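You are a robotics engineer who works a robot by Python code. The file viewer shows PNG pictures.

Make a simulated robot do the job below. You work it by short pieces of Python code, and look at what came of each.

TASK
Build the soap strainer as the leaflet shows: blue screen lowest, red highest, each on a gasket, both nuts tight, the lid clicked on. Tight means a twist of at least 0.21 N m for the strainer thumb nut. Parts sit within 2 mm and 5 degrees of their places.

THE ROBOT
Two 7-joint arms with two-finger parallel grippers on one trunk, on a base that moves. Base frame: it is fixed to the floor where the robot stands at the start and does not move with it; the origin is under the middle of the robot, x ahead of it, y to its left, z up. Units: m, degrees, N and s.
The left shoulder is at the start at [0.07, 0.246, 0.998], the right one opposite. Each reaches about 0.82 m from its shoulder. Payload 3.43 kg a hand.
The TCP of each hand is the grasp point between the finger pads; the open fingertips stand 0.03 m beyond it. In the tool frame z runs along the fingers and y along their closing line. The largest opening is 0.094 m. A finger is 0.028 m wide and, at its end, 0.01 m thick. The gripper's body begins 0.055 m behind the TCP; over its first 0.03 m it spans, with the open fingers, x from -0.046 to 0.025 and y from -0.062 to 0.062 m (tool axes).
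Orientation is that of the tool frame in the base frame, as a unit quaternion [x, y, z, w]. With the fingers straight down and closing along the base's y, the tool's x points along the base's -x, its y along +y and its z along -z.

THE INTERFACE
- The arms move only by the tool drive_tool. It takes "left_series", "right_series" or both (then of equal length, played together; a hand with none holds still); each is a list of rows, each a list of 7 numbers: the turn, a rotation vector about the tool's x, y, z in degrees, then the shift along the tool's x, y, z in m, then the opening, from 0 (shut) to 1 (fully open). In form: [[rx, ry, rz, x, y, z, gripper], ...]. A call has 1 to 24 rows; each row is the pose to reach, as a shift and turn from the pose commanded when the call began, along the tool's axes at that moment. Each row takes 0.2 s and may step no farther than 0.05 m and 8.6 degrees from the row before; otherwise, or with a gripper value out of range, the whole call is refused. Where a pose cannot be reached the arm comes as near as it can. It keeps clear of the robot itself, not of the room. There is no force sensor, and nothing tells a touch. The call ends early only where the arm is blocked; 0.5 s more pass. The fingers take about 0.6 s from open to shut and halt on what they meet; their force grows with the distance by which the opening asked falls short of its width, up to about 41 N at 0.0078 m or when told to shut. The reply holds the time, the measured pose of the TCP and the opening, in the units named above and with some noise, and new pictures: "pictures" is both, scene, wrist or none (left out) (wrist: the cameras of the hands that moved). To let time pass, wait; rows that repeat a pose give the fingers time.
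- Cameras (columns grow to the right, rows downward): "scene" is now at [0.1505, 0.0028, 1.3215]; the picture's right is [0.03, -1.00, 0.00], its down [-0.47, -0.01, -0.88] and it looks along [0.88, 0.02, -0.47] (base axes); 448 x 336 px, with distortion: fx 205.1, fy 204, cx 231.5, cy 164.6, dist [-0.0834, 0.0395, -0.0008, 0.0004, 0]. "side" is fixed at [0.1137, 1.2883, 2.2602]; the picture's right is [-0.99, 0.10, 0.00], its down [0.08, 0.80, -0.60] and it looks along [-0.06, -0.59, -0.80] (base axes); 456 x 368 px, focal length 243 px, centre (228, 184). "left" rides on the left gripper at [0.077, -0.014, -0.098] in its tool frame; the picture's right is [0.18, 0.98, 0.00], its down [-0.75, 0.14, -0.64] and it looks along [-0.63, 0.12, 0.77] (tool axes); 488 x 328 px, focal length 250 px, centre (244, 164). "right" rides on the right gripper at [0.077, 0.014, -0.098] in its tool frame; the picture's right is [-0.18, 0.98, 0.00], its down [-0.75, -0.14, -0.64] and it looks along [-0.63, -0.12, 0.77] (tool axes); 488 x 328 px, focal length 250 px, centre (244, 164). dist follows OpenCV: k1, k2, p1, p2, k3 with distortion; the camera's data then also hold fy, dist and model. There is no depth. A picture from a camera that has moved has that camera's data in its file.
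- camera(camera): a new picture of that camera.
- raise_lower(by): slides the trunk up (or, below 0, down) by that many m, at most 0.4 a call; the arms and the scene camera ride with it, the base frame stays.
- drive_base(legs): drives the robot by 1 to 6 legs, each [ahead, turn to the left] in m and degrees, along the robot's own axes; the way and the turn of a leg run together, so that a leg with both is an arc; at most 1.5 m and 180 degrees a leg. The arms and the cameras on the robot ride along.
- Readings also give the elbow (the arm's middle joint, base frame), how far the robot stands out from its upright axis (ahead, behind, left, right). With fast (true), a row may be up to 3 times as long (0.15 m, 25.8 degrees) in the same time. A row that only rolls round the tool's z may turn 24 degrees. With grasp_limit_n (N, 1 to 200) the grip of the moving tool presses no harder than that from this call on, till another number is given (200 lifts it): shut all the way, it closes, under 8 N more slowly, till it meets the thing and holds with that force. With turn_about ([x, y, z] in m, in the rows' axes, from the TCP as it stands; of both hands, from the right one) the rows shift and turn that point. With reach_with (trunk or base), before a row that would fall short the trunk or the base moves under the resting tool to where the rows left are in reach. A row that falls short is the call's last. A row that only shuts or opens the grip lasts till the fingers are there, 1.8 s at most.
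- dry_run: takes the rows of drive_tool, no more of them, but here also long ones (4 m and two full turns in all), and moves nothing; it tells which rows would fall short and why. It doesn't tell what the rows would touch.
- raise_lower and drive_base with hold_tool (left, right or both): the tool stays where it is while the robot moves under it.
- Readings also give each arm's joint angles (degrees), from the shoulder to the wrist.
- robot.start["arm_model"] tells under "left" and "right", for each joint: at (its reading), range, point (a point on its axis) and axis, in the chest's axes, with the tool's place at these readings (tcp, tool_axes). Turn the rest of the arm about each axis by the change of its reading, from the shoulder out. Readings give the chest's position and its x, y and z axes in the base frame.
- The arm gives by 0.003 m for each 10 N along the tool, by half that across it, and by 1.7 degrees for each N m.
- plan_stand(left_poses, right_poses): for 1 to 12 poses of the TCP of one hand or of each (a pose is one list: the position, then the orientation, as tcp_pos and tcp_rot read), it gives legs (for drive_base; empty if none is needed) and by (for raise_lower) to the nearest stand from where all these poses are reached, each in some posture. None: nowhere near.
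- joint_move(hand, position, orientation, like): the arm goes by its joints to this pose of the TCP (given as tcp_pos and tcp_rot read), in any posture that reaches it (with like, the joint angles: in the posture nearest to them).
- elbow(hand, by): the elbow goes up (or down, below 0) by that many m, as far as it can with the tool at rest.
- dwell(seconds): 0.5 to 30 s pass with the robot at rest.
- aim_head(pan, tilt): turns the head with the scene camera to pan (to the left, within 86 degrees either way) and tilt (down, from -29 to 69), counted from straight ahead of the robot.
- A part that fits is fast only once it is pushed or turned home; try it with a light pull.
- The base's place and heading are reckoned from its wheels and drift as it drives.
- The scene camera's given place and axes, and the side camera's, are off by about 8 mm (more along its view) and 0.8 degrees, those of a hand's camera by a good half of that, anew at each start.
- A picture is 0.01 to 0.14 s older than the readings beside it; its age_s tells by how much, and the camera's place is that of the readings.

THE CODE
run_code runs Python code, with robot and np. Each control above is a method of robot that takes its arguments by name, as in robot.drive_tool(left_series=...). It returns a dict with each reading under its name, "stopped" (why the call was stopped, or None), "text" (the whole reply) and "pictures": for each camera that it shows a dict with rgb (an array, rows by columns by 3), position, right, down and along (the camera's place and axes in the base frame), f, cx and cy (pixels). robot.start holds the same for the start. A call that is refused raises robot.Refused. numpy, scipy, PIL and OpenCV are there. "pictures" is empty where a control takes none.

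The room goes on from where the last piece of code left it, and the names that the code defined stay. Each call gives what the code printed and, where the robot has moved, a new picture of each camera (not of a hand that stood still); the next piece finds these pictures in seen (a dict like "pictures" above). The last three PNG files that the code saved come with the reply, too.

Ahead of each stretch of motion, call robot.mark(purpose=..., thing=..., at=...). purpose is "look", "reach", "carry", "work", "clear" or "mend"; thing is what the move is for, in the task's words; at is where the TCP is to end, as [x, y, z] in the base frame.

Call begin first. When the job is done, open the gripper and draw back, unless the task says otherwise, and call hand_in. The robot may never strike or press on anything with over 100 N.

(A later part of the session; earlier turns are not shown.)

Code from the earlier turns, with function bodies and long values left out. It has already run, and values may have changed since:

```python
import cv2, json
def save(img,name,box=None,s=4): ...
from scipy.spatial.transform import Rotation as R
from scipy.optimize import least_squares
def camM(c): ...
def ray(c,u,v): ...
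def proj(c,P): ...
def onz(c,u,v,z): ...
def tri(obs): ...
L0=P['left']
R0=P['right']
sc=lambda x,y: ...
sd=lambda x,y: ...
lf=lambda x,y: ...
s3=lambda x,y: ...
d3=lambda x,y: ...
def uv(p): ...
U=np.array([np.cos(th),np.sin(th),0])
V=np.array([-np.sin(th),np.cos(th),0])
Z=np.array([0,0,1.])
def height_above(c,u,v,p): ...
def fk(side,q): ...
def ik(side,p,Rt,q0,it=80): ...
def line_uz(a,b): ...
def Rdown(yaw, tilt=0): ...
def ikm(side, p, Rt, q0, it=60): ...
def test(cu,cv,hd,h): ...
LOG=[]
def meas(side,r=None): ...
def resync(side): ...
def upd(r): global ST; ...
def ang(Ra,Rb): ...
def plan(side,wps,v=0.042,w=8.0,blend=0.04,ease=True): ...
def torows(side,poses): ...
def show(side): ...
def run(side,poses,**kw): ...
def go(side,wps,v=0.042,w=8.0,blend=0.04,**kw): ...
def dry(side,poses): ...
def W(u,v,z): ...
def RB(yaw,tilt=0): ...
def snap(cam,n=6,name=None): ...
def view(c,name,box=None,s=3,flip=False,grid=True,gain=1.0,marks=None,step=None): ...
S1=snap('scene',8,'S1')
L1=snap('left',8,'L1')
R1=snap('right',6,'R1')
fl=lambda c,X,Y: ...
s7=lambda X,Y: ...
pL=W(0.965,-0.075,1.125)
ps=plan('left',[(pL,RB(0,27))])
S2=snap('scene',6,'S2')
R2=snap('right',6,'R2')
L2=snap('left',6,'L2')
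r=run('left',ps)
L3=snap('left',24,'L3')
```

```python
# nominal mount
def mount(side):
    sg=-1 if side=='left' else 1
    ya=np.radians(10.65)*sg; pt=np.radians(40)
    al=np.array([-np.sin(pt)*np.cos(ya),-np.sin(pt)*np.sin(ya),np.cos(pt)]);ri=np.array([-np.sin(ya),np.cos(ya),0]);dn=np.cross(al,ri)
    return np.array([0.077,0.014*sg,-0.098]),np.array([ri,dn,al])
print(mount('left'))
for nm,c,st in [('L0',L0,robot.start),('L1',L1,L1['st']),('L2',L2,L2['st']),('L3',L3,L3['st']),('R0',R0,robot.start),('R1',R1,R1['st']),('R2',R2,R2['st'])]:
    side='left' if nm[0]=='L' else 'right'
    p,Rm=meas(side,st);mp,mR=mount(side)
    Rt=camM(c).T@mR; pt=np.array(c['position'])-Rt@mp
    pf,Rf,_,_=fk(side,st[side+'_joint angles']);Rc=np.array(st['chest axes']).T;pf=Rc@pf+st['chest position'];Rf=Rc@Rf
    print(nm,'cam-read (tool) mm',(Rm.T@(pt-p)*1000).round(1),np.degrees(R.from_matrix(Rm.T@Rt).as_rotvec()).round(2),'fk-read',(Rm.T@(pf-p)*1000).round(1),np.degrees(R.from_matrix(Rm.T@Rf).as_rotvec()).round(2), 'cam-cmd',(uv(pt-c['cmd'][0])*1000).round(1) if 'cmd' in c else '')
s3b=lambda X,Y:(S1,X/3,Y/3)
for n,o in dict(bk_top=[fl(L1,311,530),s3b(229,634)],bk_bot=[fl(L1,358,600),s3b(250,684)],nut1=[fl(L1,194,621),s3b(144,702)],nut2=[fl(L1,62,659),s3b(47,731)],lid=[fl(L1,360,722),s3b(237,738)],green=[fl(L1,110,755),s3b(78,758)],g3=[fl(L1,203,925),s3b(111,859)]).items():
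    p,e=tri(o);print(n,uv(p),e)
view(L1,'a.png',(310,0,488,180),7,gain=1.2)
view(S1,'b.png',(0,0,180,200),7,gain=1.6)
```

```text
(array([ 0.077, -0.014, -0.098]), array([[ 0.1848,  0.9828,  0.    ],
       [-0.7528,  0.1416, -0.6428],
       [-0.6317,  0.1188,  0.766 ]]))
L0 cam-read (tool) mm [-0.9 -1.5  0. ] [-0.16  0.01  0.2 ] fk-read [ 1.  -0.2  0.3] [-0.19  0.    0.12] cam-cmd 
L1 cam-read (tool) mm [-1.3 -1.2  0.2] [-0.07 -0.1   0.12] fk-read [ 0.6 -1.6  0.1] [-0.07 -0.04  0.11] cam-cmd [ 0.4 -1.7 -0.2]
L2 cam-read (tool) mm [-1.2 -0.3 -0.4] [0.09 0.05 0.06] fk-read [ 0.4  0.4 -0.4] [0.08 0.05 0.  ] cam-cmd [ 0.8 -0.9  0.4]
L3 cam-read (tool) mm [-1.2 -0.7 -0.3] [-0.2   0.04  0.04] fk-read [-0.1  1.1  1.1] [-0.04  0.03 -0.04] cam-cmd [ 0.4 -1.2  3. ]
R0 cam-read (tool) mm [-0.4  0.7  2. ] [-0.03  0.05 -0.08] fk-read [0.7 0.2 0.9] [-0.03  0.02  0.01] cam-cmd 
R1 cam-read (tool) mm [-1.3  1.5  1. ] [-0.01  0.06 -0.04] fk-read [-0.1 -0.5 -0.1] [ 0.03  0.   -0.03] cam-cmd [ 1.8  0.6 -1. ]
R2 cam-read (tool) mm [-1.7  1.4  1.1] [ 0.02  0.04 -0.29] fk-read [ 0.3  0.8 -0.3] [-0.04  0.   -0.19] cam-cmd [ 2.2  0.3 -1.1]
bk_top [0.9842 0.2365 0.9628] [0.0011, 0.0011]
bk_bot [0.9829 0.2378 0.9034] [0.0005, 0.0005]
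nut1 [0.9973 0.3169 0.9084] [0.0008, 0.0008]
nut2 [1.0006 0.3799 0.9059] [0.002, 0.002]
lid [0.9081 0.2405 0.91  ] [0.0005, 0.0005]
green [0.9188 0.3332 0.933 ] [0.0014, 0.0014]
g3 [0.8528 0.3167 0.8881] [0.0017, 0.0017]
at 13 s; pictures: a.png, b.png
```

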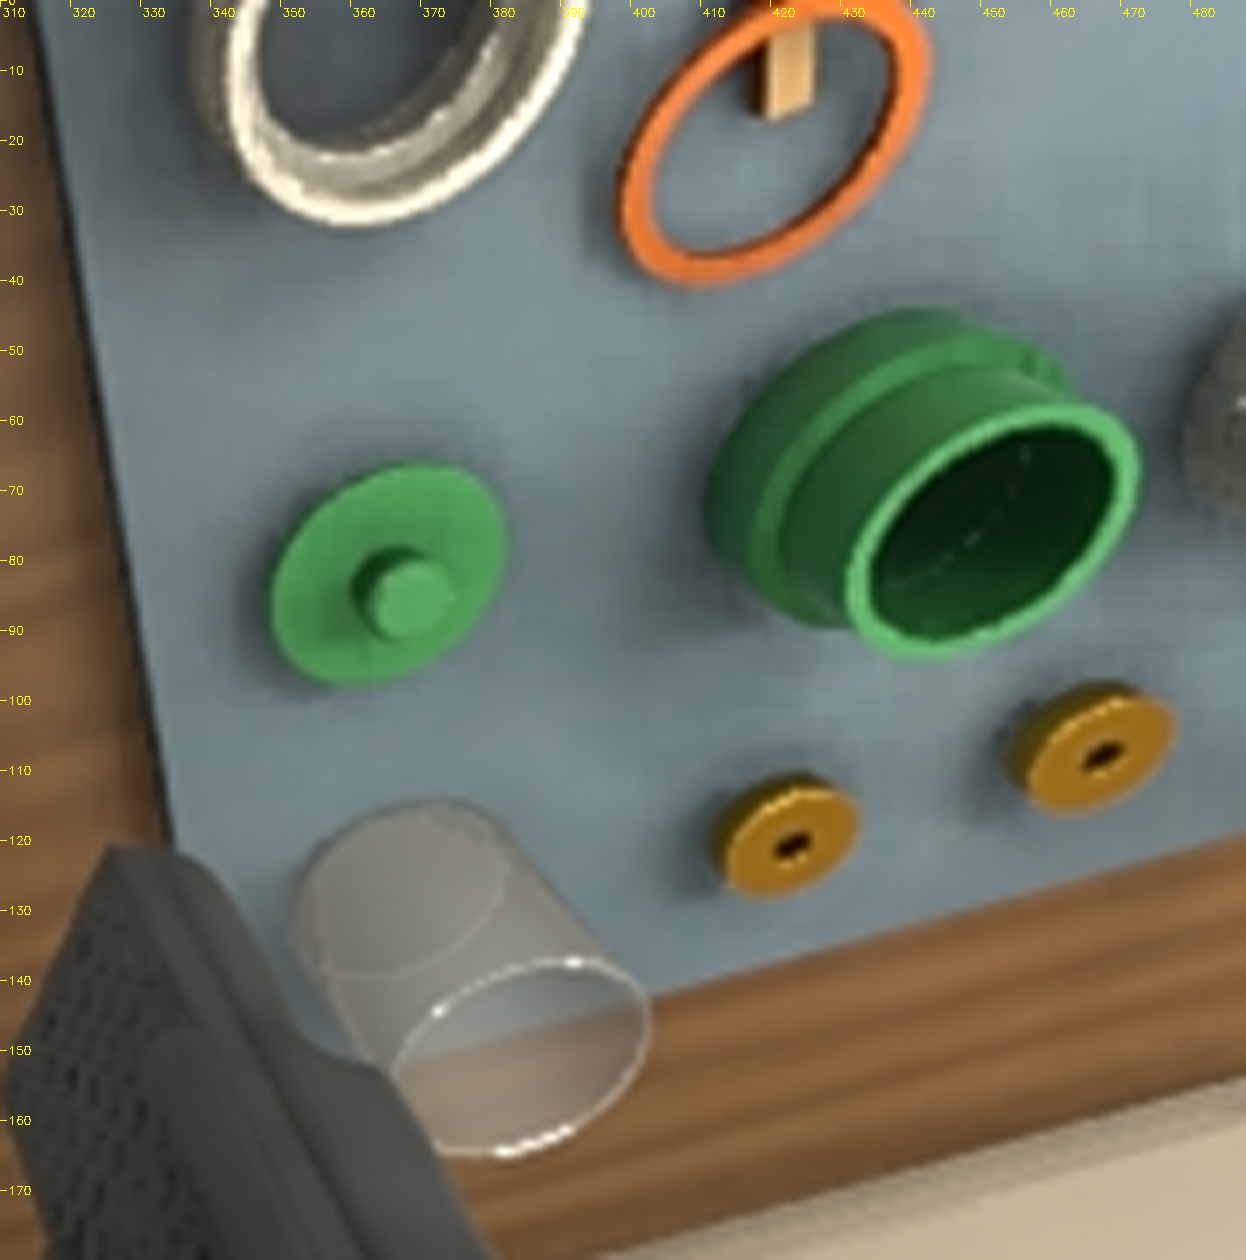

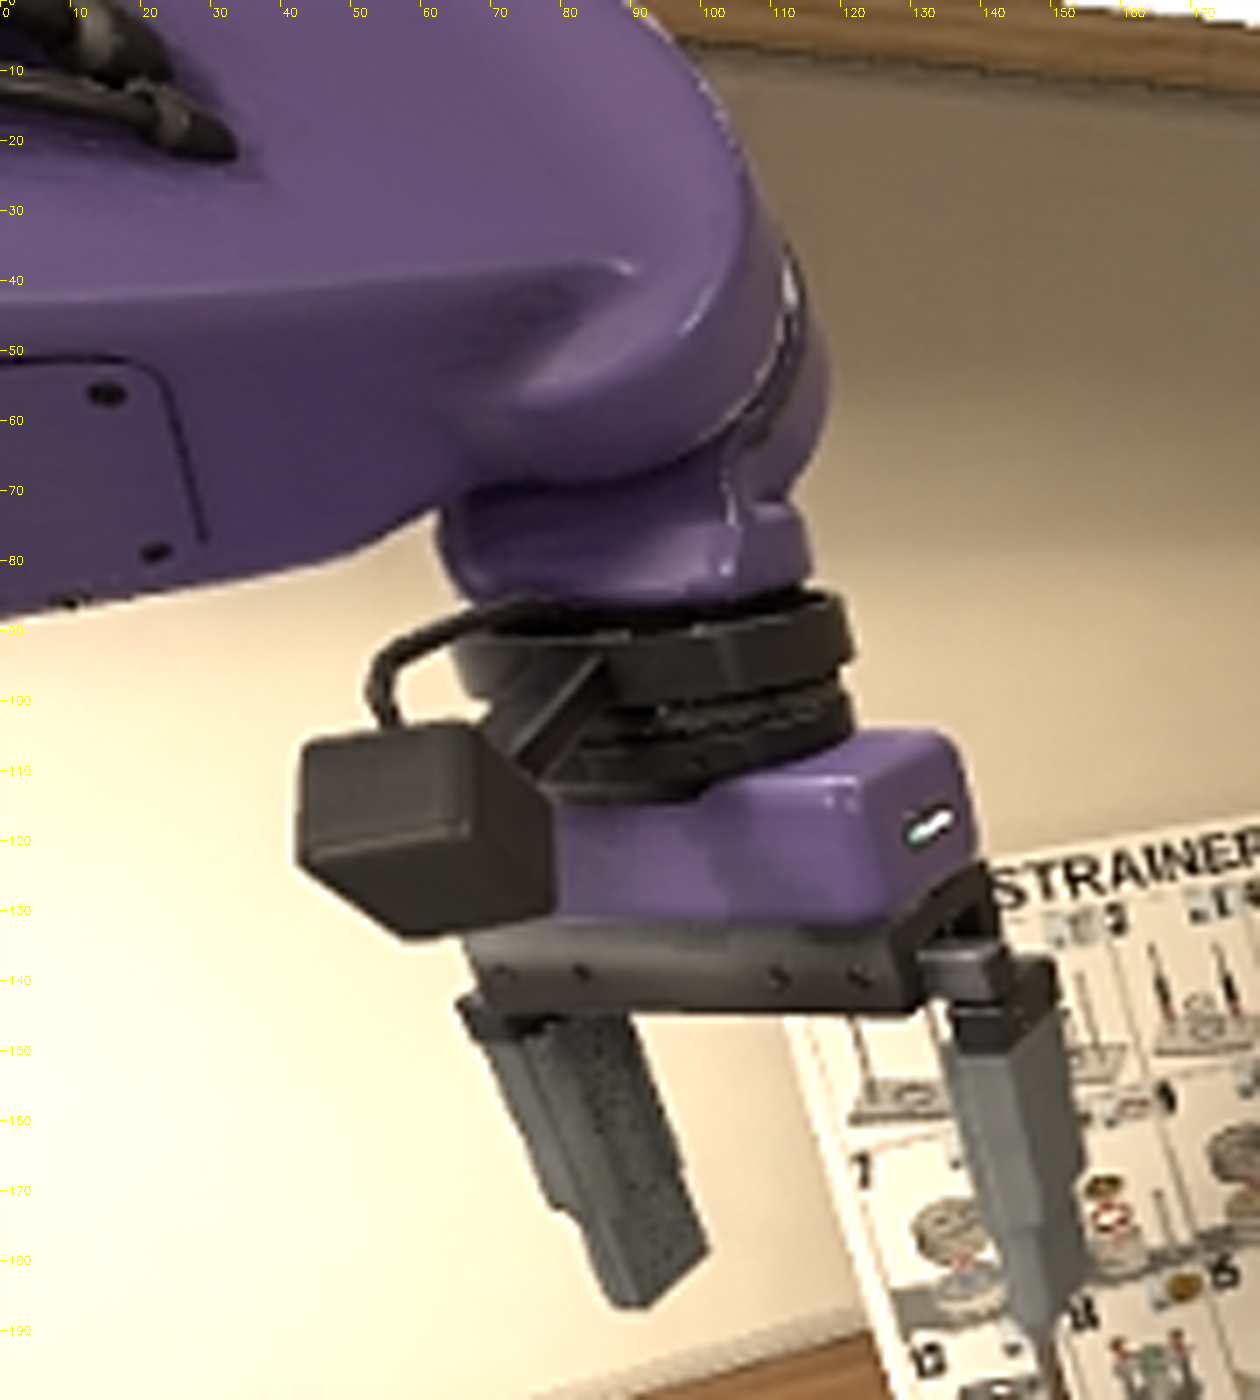

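```python
pb=onz(*fl(L1,358,600),0.866);print(uv(pb),uv(height_above(*fl(L1,311,530),pb)))
for n,(X,Y,z) in dict(nut1=(194,621,.877),nut2=(62,659,.877),lid=(360,722,.885),green=(110,755,.915),g3=(203,925,.872)).items(): print(n,uv(onz(*fl(L1,X,Y),z)))
ph=pb+Z*0.165
robot.mark(purpose='reach',thing='beaker',at=(pb+Z*0.06).tolist())
ps=plan('left',[(W(0.955,0.13,1.12),RB(-40,8)),(ph,RB(-65))],blend=0.08)
dry('left',ps)
```

```text
[1.0127 0.2501 0.866 ] [1.0131 0.2489 0.9331]
nut1 [1.0236 0.3333 0.877 ]
nut2 [1.0242 0.3984 0.877 ]
lid [0.9227 0.2482 0.885 ]
green [0.9303 0.3431 0.915 ]
g3 [0.859 0.323 0.872]
11 rows; every row is in reach
at 13 s; pictures: scene, side
```

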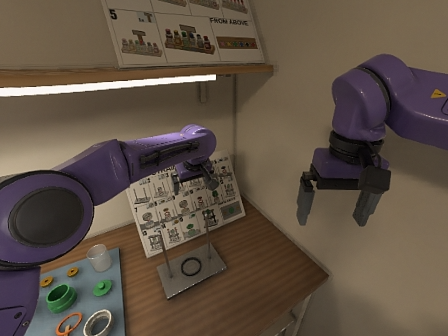

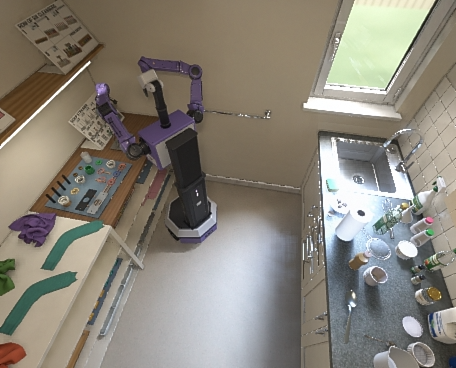

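```python
r=run('left',ps)
L4=snap('left',10,'L4');S4=snap('scene',6,'S4');R4=snap('right',10,'R4')
view(L4,'a.png',(0,0,488,240),4,gain=1.2)
view(S4,'b.png',(0,140,260,336),5,gain=1.2)
```

```text
left t 15.4 uvz [1.012  0.2511 1.0312] err mm [-0.7  1.   0.2] rot err [-0.01  0.16  0.  ] open 0.0938 q [133.9, 50.4, 28.9, 74.1, -29.9, -91.1, -1.1] chest z 1.1673
at 15 s; pictures: scene, left, side, a.png, b.png
```

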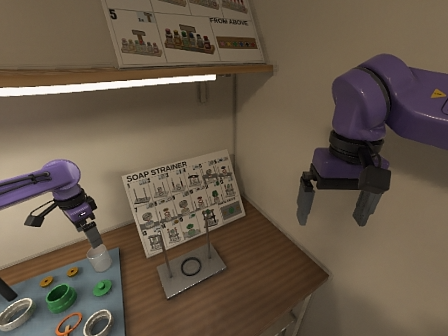

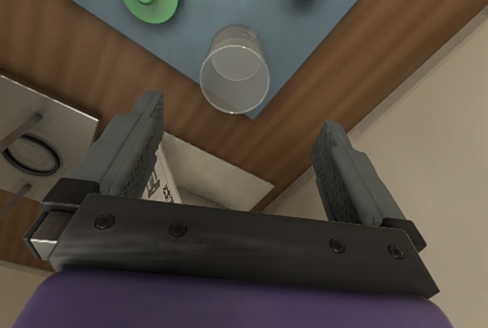

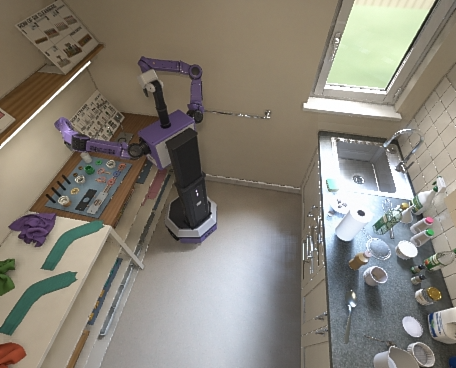

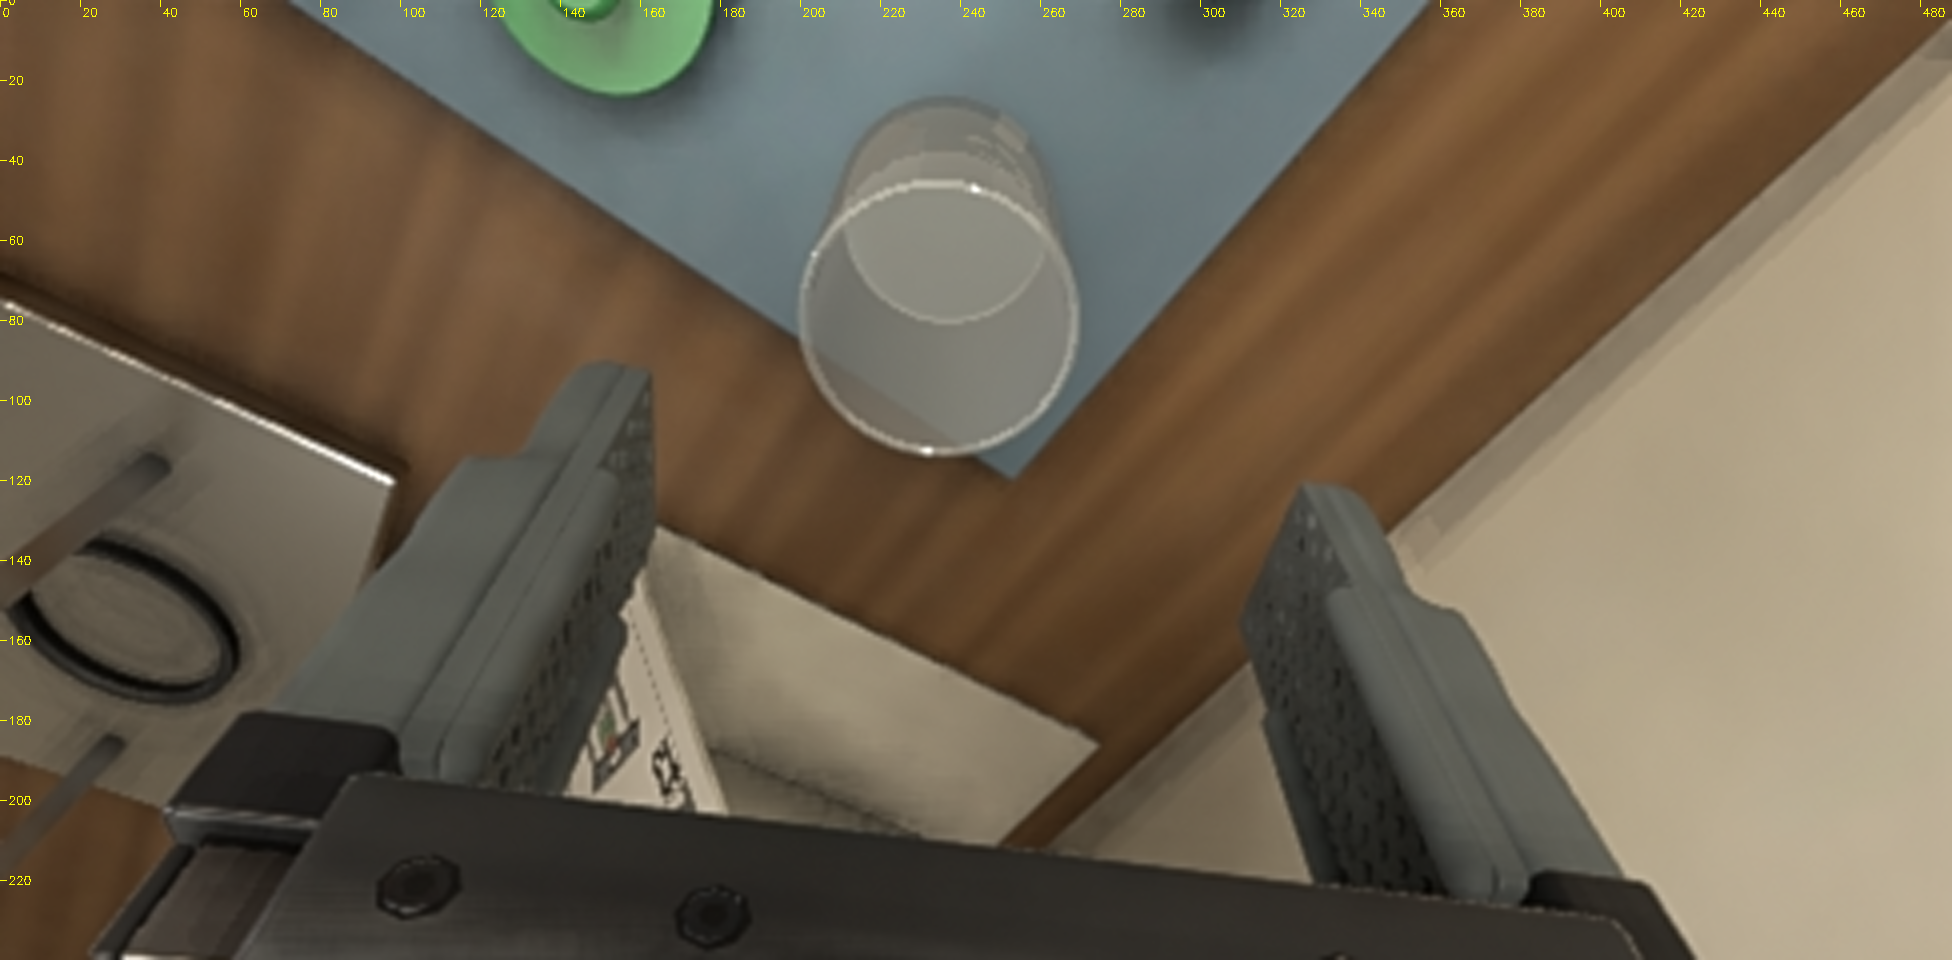

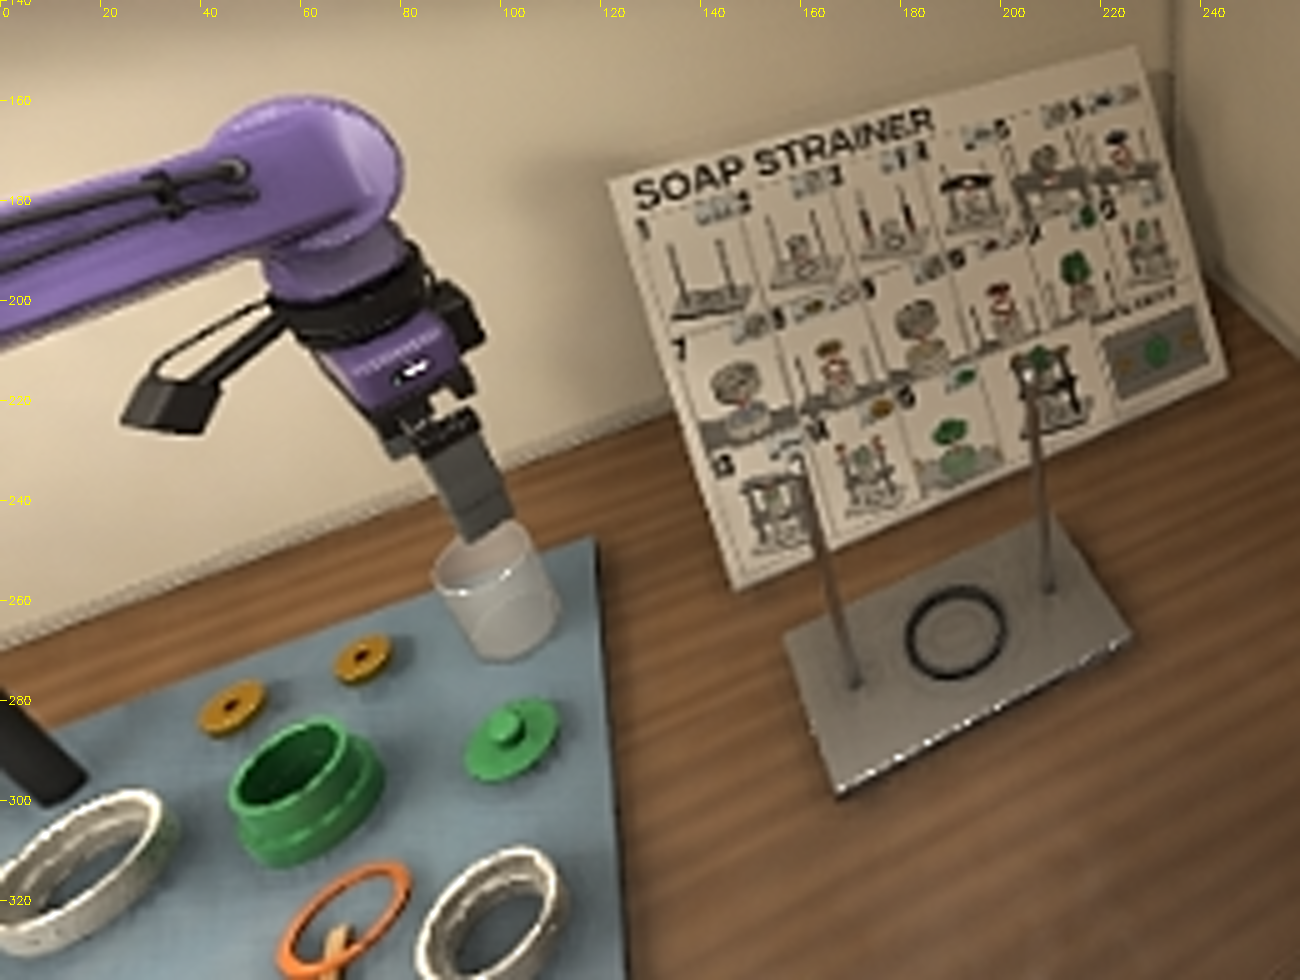

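```python
mp,mR=mount('left')
TC=dict(position=np.array([0.0758,-0.0149,-0.098]),right=mR[0],down=mR[1],along=mR[2],f=250.4,cx=244.,cy=164.)
def rect(y,w=0.014,z0=0.03,z1=-0.03): return np.array([[w,y,z1],[w,y,z0],[-w,y,z0],[-w,y,z1]])
mk=[(proj(TC,rect(-.047)),(255,0,0)),(proj(TC,rect(.047)),(255,0,0)),(proj(TC,rect(-.057)),(0,255,0)),(proj(TC,rect(.057)),(0,255,0))]
avg=np.mean([L1['rgb'],L4['rgb']],0)
view(L4,'a.png',(100,80,190,190),10,gain=1.8,marks=mk)
view(L4,'b.png',(295,110,385,220),10,gain=1.8,marks=mk)
view(L1,'c.png',(30,180,450,290),4,gain=2.5)
```

```text
at 15 s; pictures: a.png, b.png, c.png
```

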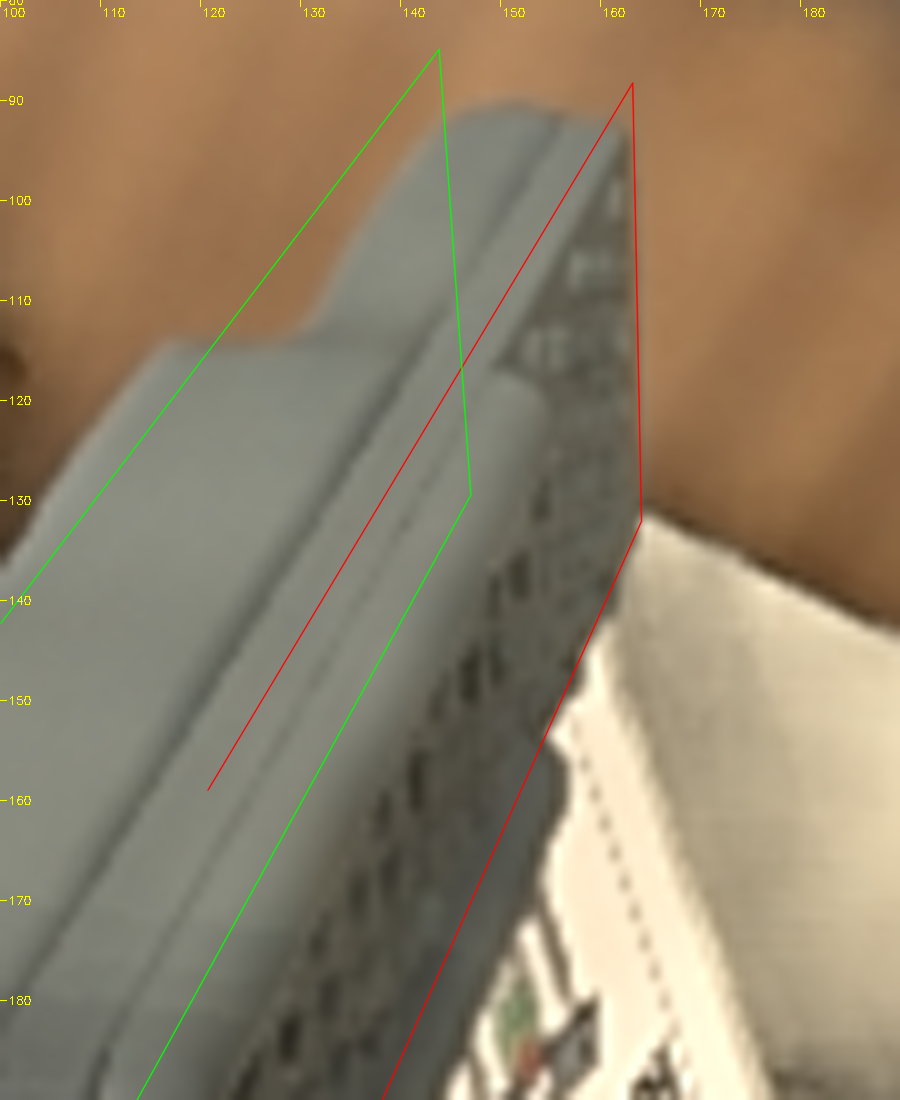

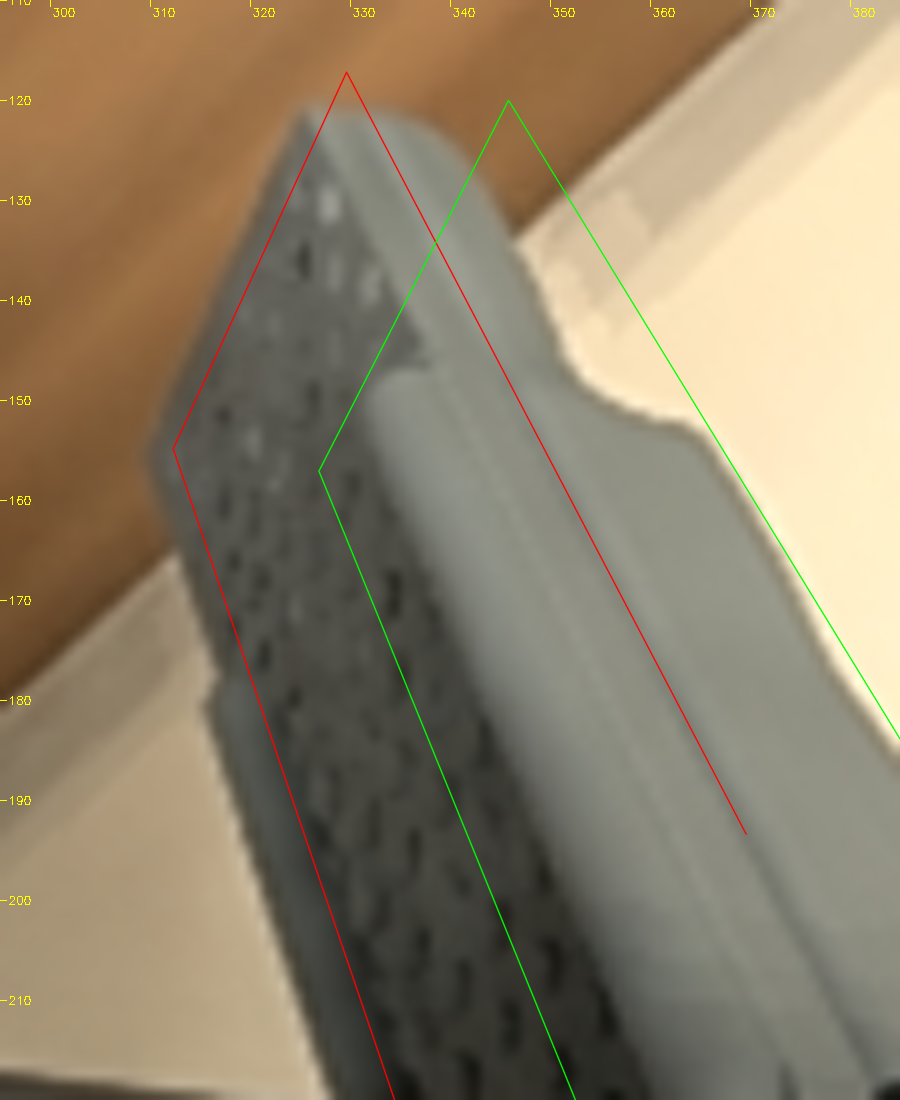

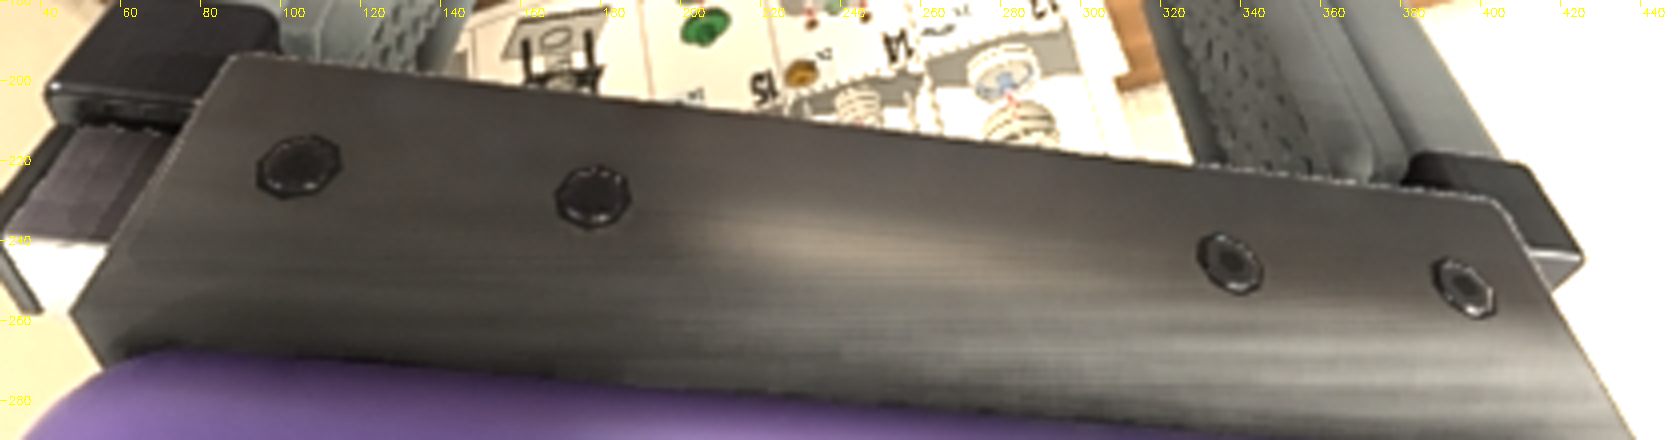

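```python
for a,b in [(R2,R4),(S2,S4)]:
    print((np.array(b['position'])-a['position'])*1000,np.degrees(R.from_matrix(camM(a)@camM(b).T).as_rotvec()))
print([ (l['right_tcp_pos'],l['right_tcp_rot']) for l in LOG[-3:]])
def shift(a,b,box):
    x0,y0,x1,y1=box;A=a['rgb'][y0:y1,x0:x1].mean(2).astype(np.float32);B=b['rgb'][y0:y1,x0:x1].mean(2).astype(np.float32)
    w=np.eye(2,3,dtype=np.float32);cv2.findTransformECC(A,B,w,cv2.MOTION_TRANSLATION,(3,100,1e-6),None,1);return w[:,2]
print(shift(R2,R4,(370,10,480,100)),shift(R2,R4,(180,10,300,150)),shift(S2,S4,(150,245,235,305)))
from scipy.ndimage import map_coordinates, gaussian_filter1d
def sample(img,xy):
    return np.stack([map_coordinates(img[...,k],[xy[...,1]-0.5,xy[...,0]-0.5],order=3,mode='nearest') for k in range(3)],-1)
def edges(c,curve,rng=2.5,mode='edge',col=None,thr=4,mask=None):
    """curve: Nx2 px. mode edge: max |grad| (or grad along col, in direction of the left normal); ridge/valley"""
    curve=np.asarray(curve,float);t=np.gradient(curve,axis=0);t/=np.linalg.norm(t,axis=1)[:,None]+1e-12
    n=np.c_[t[:,1],-t[:,0]];s=np.arange(-rng-1.5,rng+1.51,0.1)
    xy=curve[:,None]+n[:,None]*s[None,:,None]
    img=np.asarray(c['rgb'],float)
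    pr=(sample(img,xy)*2+sample(img,xy+0.7*t[:,None])+sample(img,xy-0.7*t[:,None]))/4
    if mode=='edge':
        g=gaussian_filter1d(pr,5,axis=1,order=1)*10
        sc_=np.linalg.norm(g,axis=2) if col is None else g@np.array(col,float)
    else:
        g=gaussian_filter1d(pr.mean(2),6,axis=1,order=2)*100;sc_=-g if mode=='ridge' else g
    ok=np.abs(s)<=rng+1e-6;sc2=np.where(ok[None],sc_,-1e9);i=sc2.argmax(1);ar=np.arange(len(i))
    good=(sc_[ar,i]>thr)&(np.abs(s[i])<rng-0.05)
    a,b,d=sc_[ar,i-1],sc_[ar,i],sc_[ar,i+1];off=0.5*(a-d)/(a-2*b+d-1e-12)
    out=curve+n*(s[i]+0.1*np.clip(off,-1,1))[:,None]
    H,Wd=img.shape[:2];good&=(out[:,0]>2)&(out[:,0]<Wd-2)&(out[:,1]>2)&(out[:,1]<H-2)
    if mask is not None: good&=mask(out)
    return out[good]
def circ(cen,r,a0=0,a1=360,n=72,axis=None):
    a=np.radians(np.linspace(a0,a1,n));e1,e2=U,V
    if axis is not None:
        axis=axis/np.linalg.norm(axis);e1=U-(U@axis)*axis;e1/=np.linalg.norm(e1);e2=np.cross(axis,e1)
    return np.array(cen)+r*(np.cos(a)[:,None]*e1+np.sin(a)[:,None]*e2)
def rays(c,px):
    px=np.atleast_2d(np.asarray(px,float))
    if c.get('dist') is not None:
        K=np.array([[c['f'],0,c['cx']],[0,c['fy'],c['cy']],[0,0,1]])
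        xy=cv2.undistortPointsIter(px[:,None,:].copy(),K,np.array(c['dist'],float),None,None,(3,30,1e-9))[:,0]
    else: xy=(px-[c['cx'],c['cy']])/c['f']
    return np.c_[xy,np.ones(len(xy))]@camM(c)
def res_circ(c,px,cen,r,axis=None):
    ax=Z if axis is None else axis/np.linalg.norm(axis)
    d=rays(c,px);o=np.array(c['position']);q=o+d*(((cen-o)@ax)/(d@ax))[:,None]-cen
    e=q/np.linalg.norm(q,axis=1)[:,None];p1=proj(c,cen+r*e);p2=proj(c,cen+r*e+1e-4*np.cross(ax,e))
    t=p2-p1;t/=np.linalg.norm(t,axis=1)[:,None];dd=px-p1
    return dd[:,0]*t[:,1]-dd[:,1]*t[:,0]
def res_line(c,px,A,B):
    d=rays(c,px);o=np.array(c['position']);n=np.cross(A-o,B-o);n/=np.linalg.norm(n);nc=camM(c)@n
    return c['f']*(d@n)/np.hypot(nc[0],nc[1])
def sil(c,A,B,r,sg):
    o=np.array(c['position']);ax=(B-A)/np.linalg.norm(B-A);w=(o-A)-((o-A)@ax)*ax;D=np.linalg.norm(w);w/=D
    e=w*r/D+sg*np.cross(ax,w)*np.sqrt(1-(r/D)**2);return A+r*e,B+r*e
def seg(A,B,n=30,a=0.,b=1.): return A+np.linspace(a,b,n)[:,None]*(B-A)
def adj(c,d):
    """shift (mm, camera axes) and turn (deg, camera axes)"""
    M=camM(c);u_,_,vt=np.linalg.svd(M);M=u_@vt
    o={k:c[k] for k in c if k not in('position','right','down','along')}
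    o['position']=np.array(c['position'])+M.T@np.array(d[:3])/1000
    M2=R.from_rotvec(np.radians(d[3:6])).as_matrix().T@M
    o['right'],o['down'],o['along']=M2;return o
def solve(P0,fun,free=None,loss='soft_l1',verbose=True):
    keys=[k for k in P0 if free is None or k in free];sh=[np.size(P0[k]) for k in keys];x0=np.concatenate([np.ravel(P0[k]) for k in keys]).astype(float)
    def un(x):
        Pn=dict(P0);i=0
        for k,s_ in zip(keys,sh): Pn[k]=x[i:i+s_] if np.ndim(P0[k]) else x[i];i+=s_
        return Pn
    r=least_squares(lambda x:np.concatenate([np.ravel(a) for a in fun(un(x))]),x0,loss=loss,x_scale='jac')
    try: sd=un(np.sqrt(np.abs(np.diag(np.linalg.inv(r.jac.T@r.jac)))))
    except Exception: sd=un(x0*np.nan)
    Pn=un(r.x)
    if verbose:
        print('n',len(r.fun),'rms',np.sqrt(np.mean(r.fun**2)).round(2),'med',np.median(np.abs(r.fun)).round(2))
        for k in keys: print(' ',k,np.round(Pn[k],2),'+-',np.round(sd[k],2))
    return Pn
Wm=lambda a:(a[0]*U+a[1]*V+a[2]*Z)/1000
uvm=lambda p:uv(p)*1000
tipsL=np.array([(162.9,92.6),(164.0,131.5),(325.3,120.6),(309.2,155.3)]);boltsL=np.array([(104.7,221.4),(178.3,229.1),(337.4,245.8),(395.8,251.8)])
cornL=np.array([(88,193.7),(404,229.5)])
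def finger_res(Pn):
    c=adj(TC,Pn['mL']);w,zt,g=Pn['fing'];xb,zb,y1,y2=Pn['bolt'];xc,zc,yc=Pn['corn']
    return [(proj(c,np.array([[w,-g,zt],[-w,-g,zt],[w,g,zt],[-w,g,zt]])/1000)-tipsL)/0.5,
      (proj(c,np.array([[xb,-y2,zb],[xb,-y1,zb],[xb,y1,zb],[xb,y2,zb]])/1000)-boltsL)/0.3,
      (proj(c,np.array([[xc,-yc,zc],[xc,yc,zc]])/1000)-cornL)/1.0,[(g-46.9)/0.3,(zt-30)/0.7,(xb-24)/3,(xc-24)/3],Pn['mL']/np.array([3,3,3,.35,.35,.35])]
PF=solve(dict(mL=np.zeros(6),fing=np.array([13,30,46.9]),bolt=np.array([24,-60,20,38.]),corn=np.array([24,-55,48.])),finger_res)
print(adj(TC,PF['mL'])['position'])
```

```text
[ 0.3 -0.3  0.1] [ 0.0254 -0.0036 -0.0001]
[-0.2 -0.2  3.5] [ 0.0015 -0.0068  0.0112]
[([0.4912, -0.3695, 1.255], [0.416, 0.909, 0.0, 0.0]), ([0.4916, -0.3694, 1.2551], [0.416, 0.909, 0.0, 0.0]), ([0.4915, -0.3698, 1.255], [0.416, 0.909, 0.0, 0.0])]
[ 0.0796 -0.2836] [-0.1032 -0.0436] [0.0749 0.6895]
n 30 rms 0.6 med 0.23
  mL [ 0.15 -0.92 -2.67 -0.1   0.37  0.13] +- [0.57 1.02 1.21 0.34 0.21 0.09]
  fing [13.05 30.05 46.85] +- [0.35 0.69 0.3 ]
  bolt [ 23.43 -62.01  21.22  38.68] +- [1.22 1.25 0.46 0.82]
  corn [ 22.74 -53.4   46.4 ] +- [1.24 1.36 0.99]
[ 0.0782 -0.0152 -0.0995]
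at 15 s; pictures: none, as the robot has not moved
```

```python
view(L1,'a.png',(115,35,275,195),7,gain=1.2)
view(L4,'b.png',(0,60,120,230),7,gain=1.6)
view(R4,'c.png',(350,0,488,160),7,gain=1.3)
```

```text
at 15 s; pictures: a.png, b.png, c.png
```

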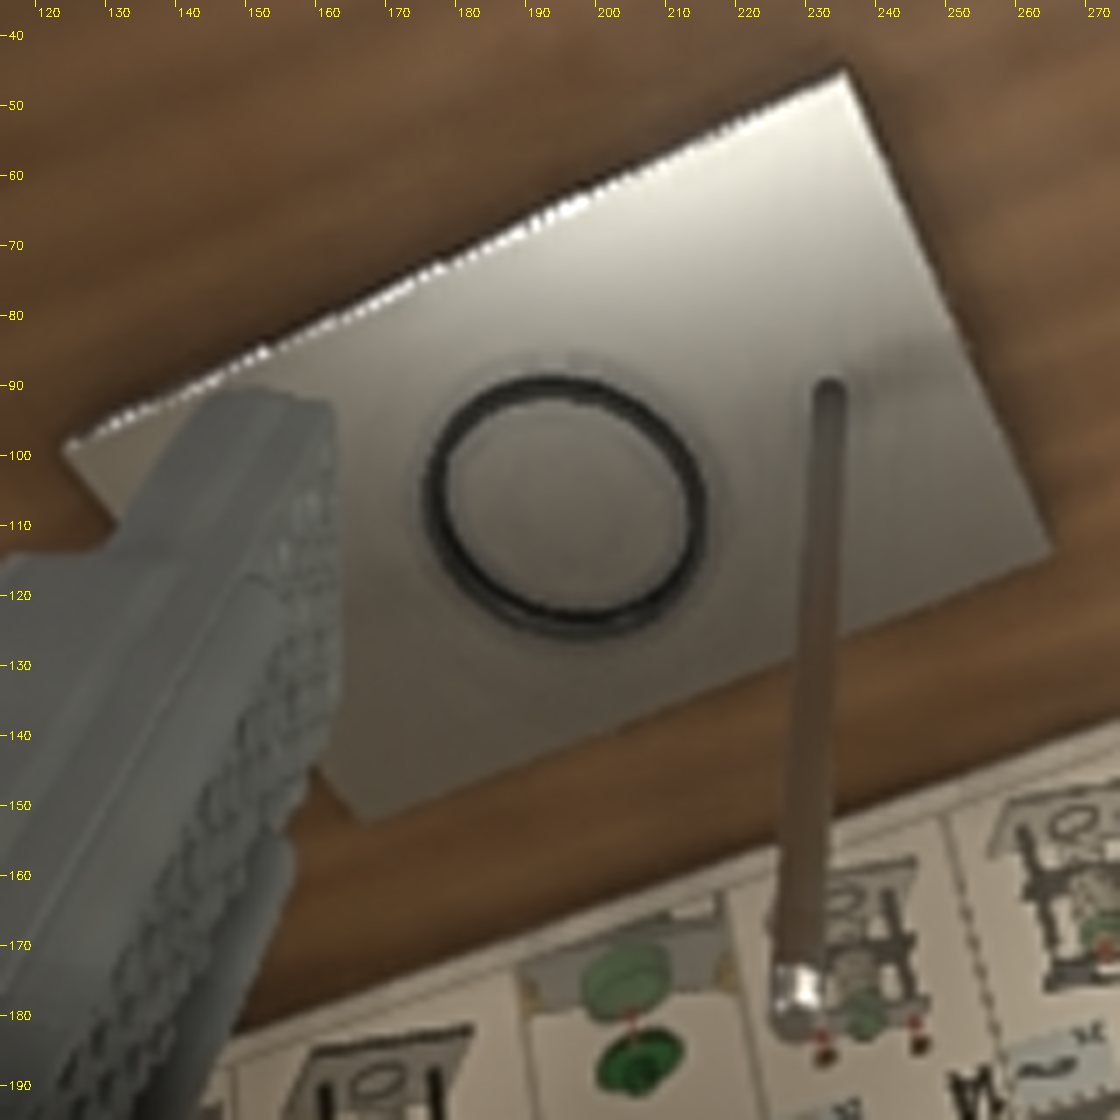

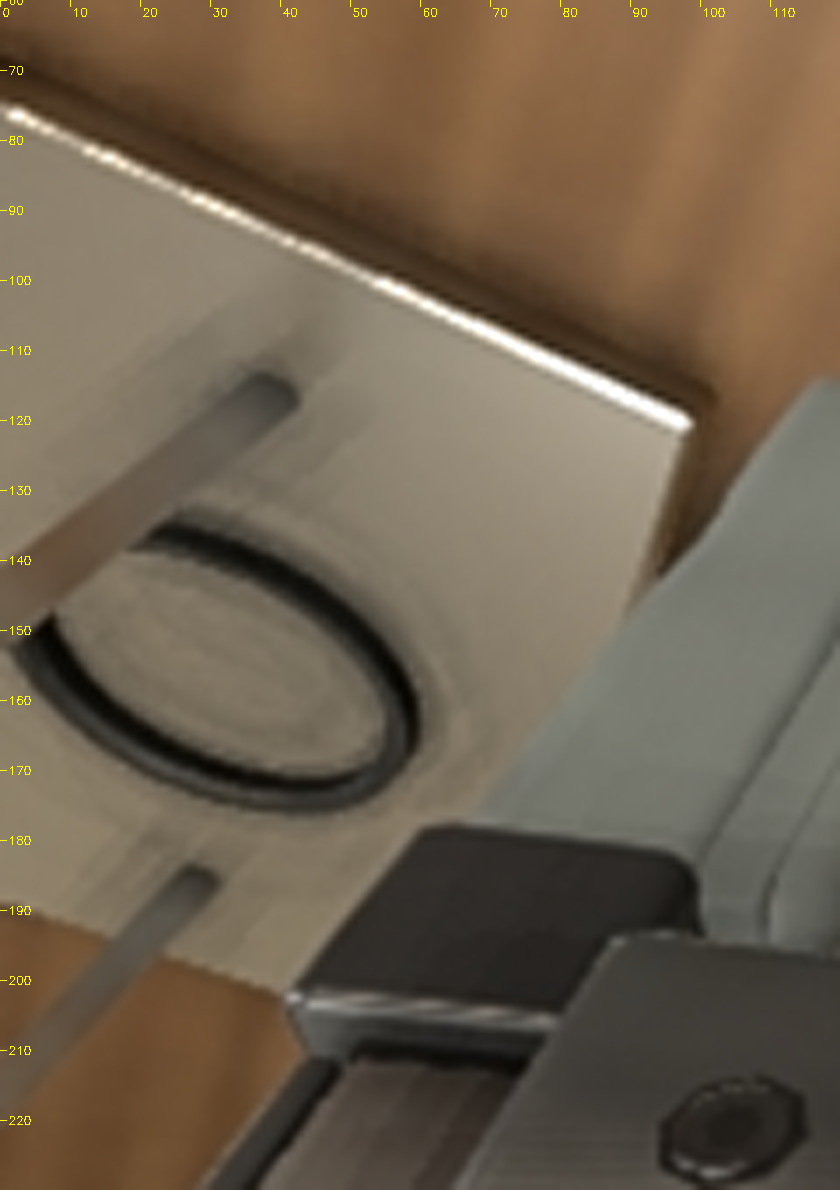

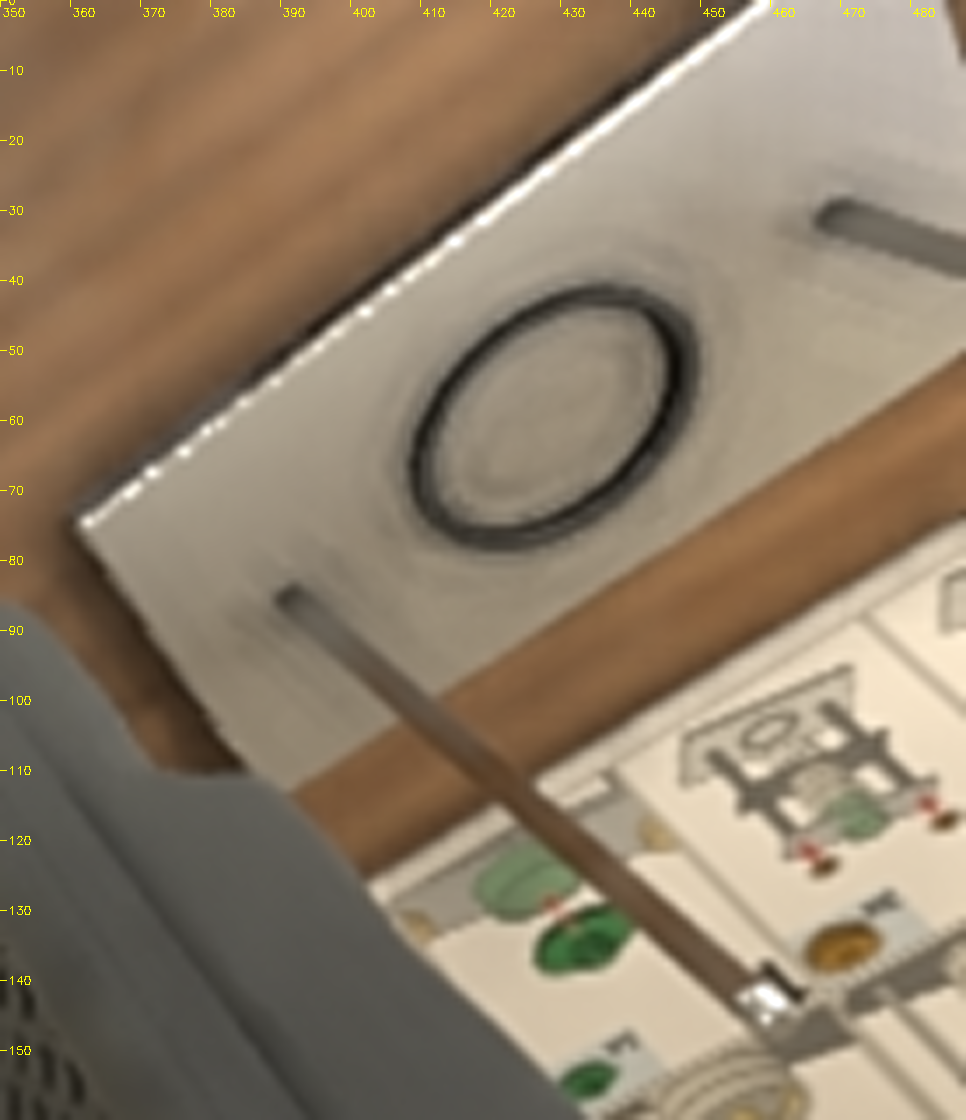

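```python
from matplotlib.path import Path as MPath
```

```text
Traceback (most recent call last):
  File "code20", line 2, in <module>
    from matplotlib.path import Path as MPath
ModuleNotFoundError: No module named 'matplotlib'
at 15 s; pictures: none, as the robot has not moved
```

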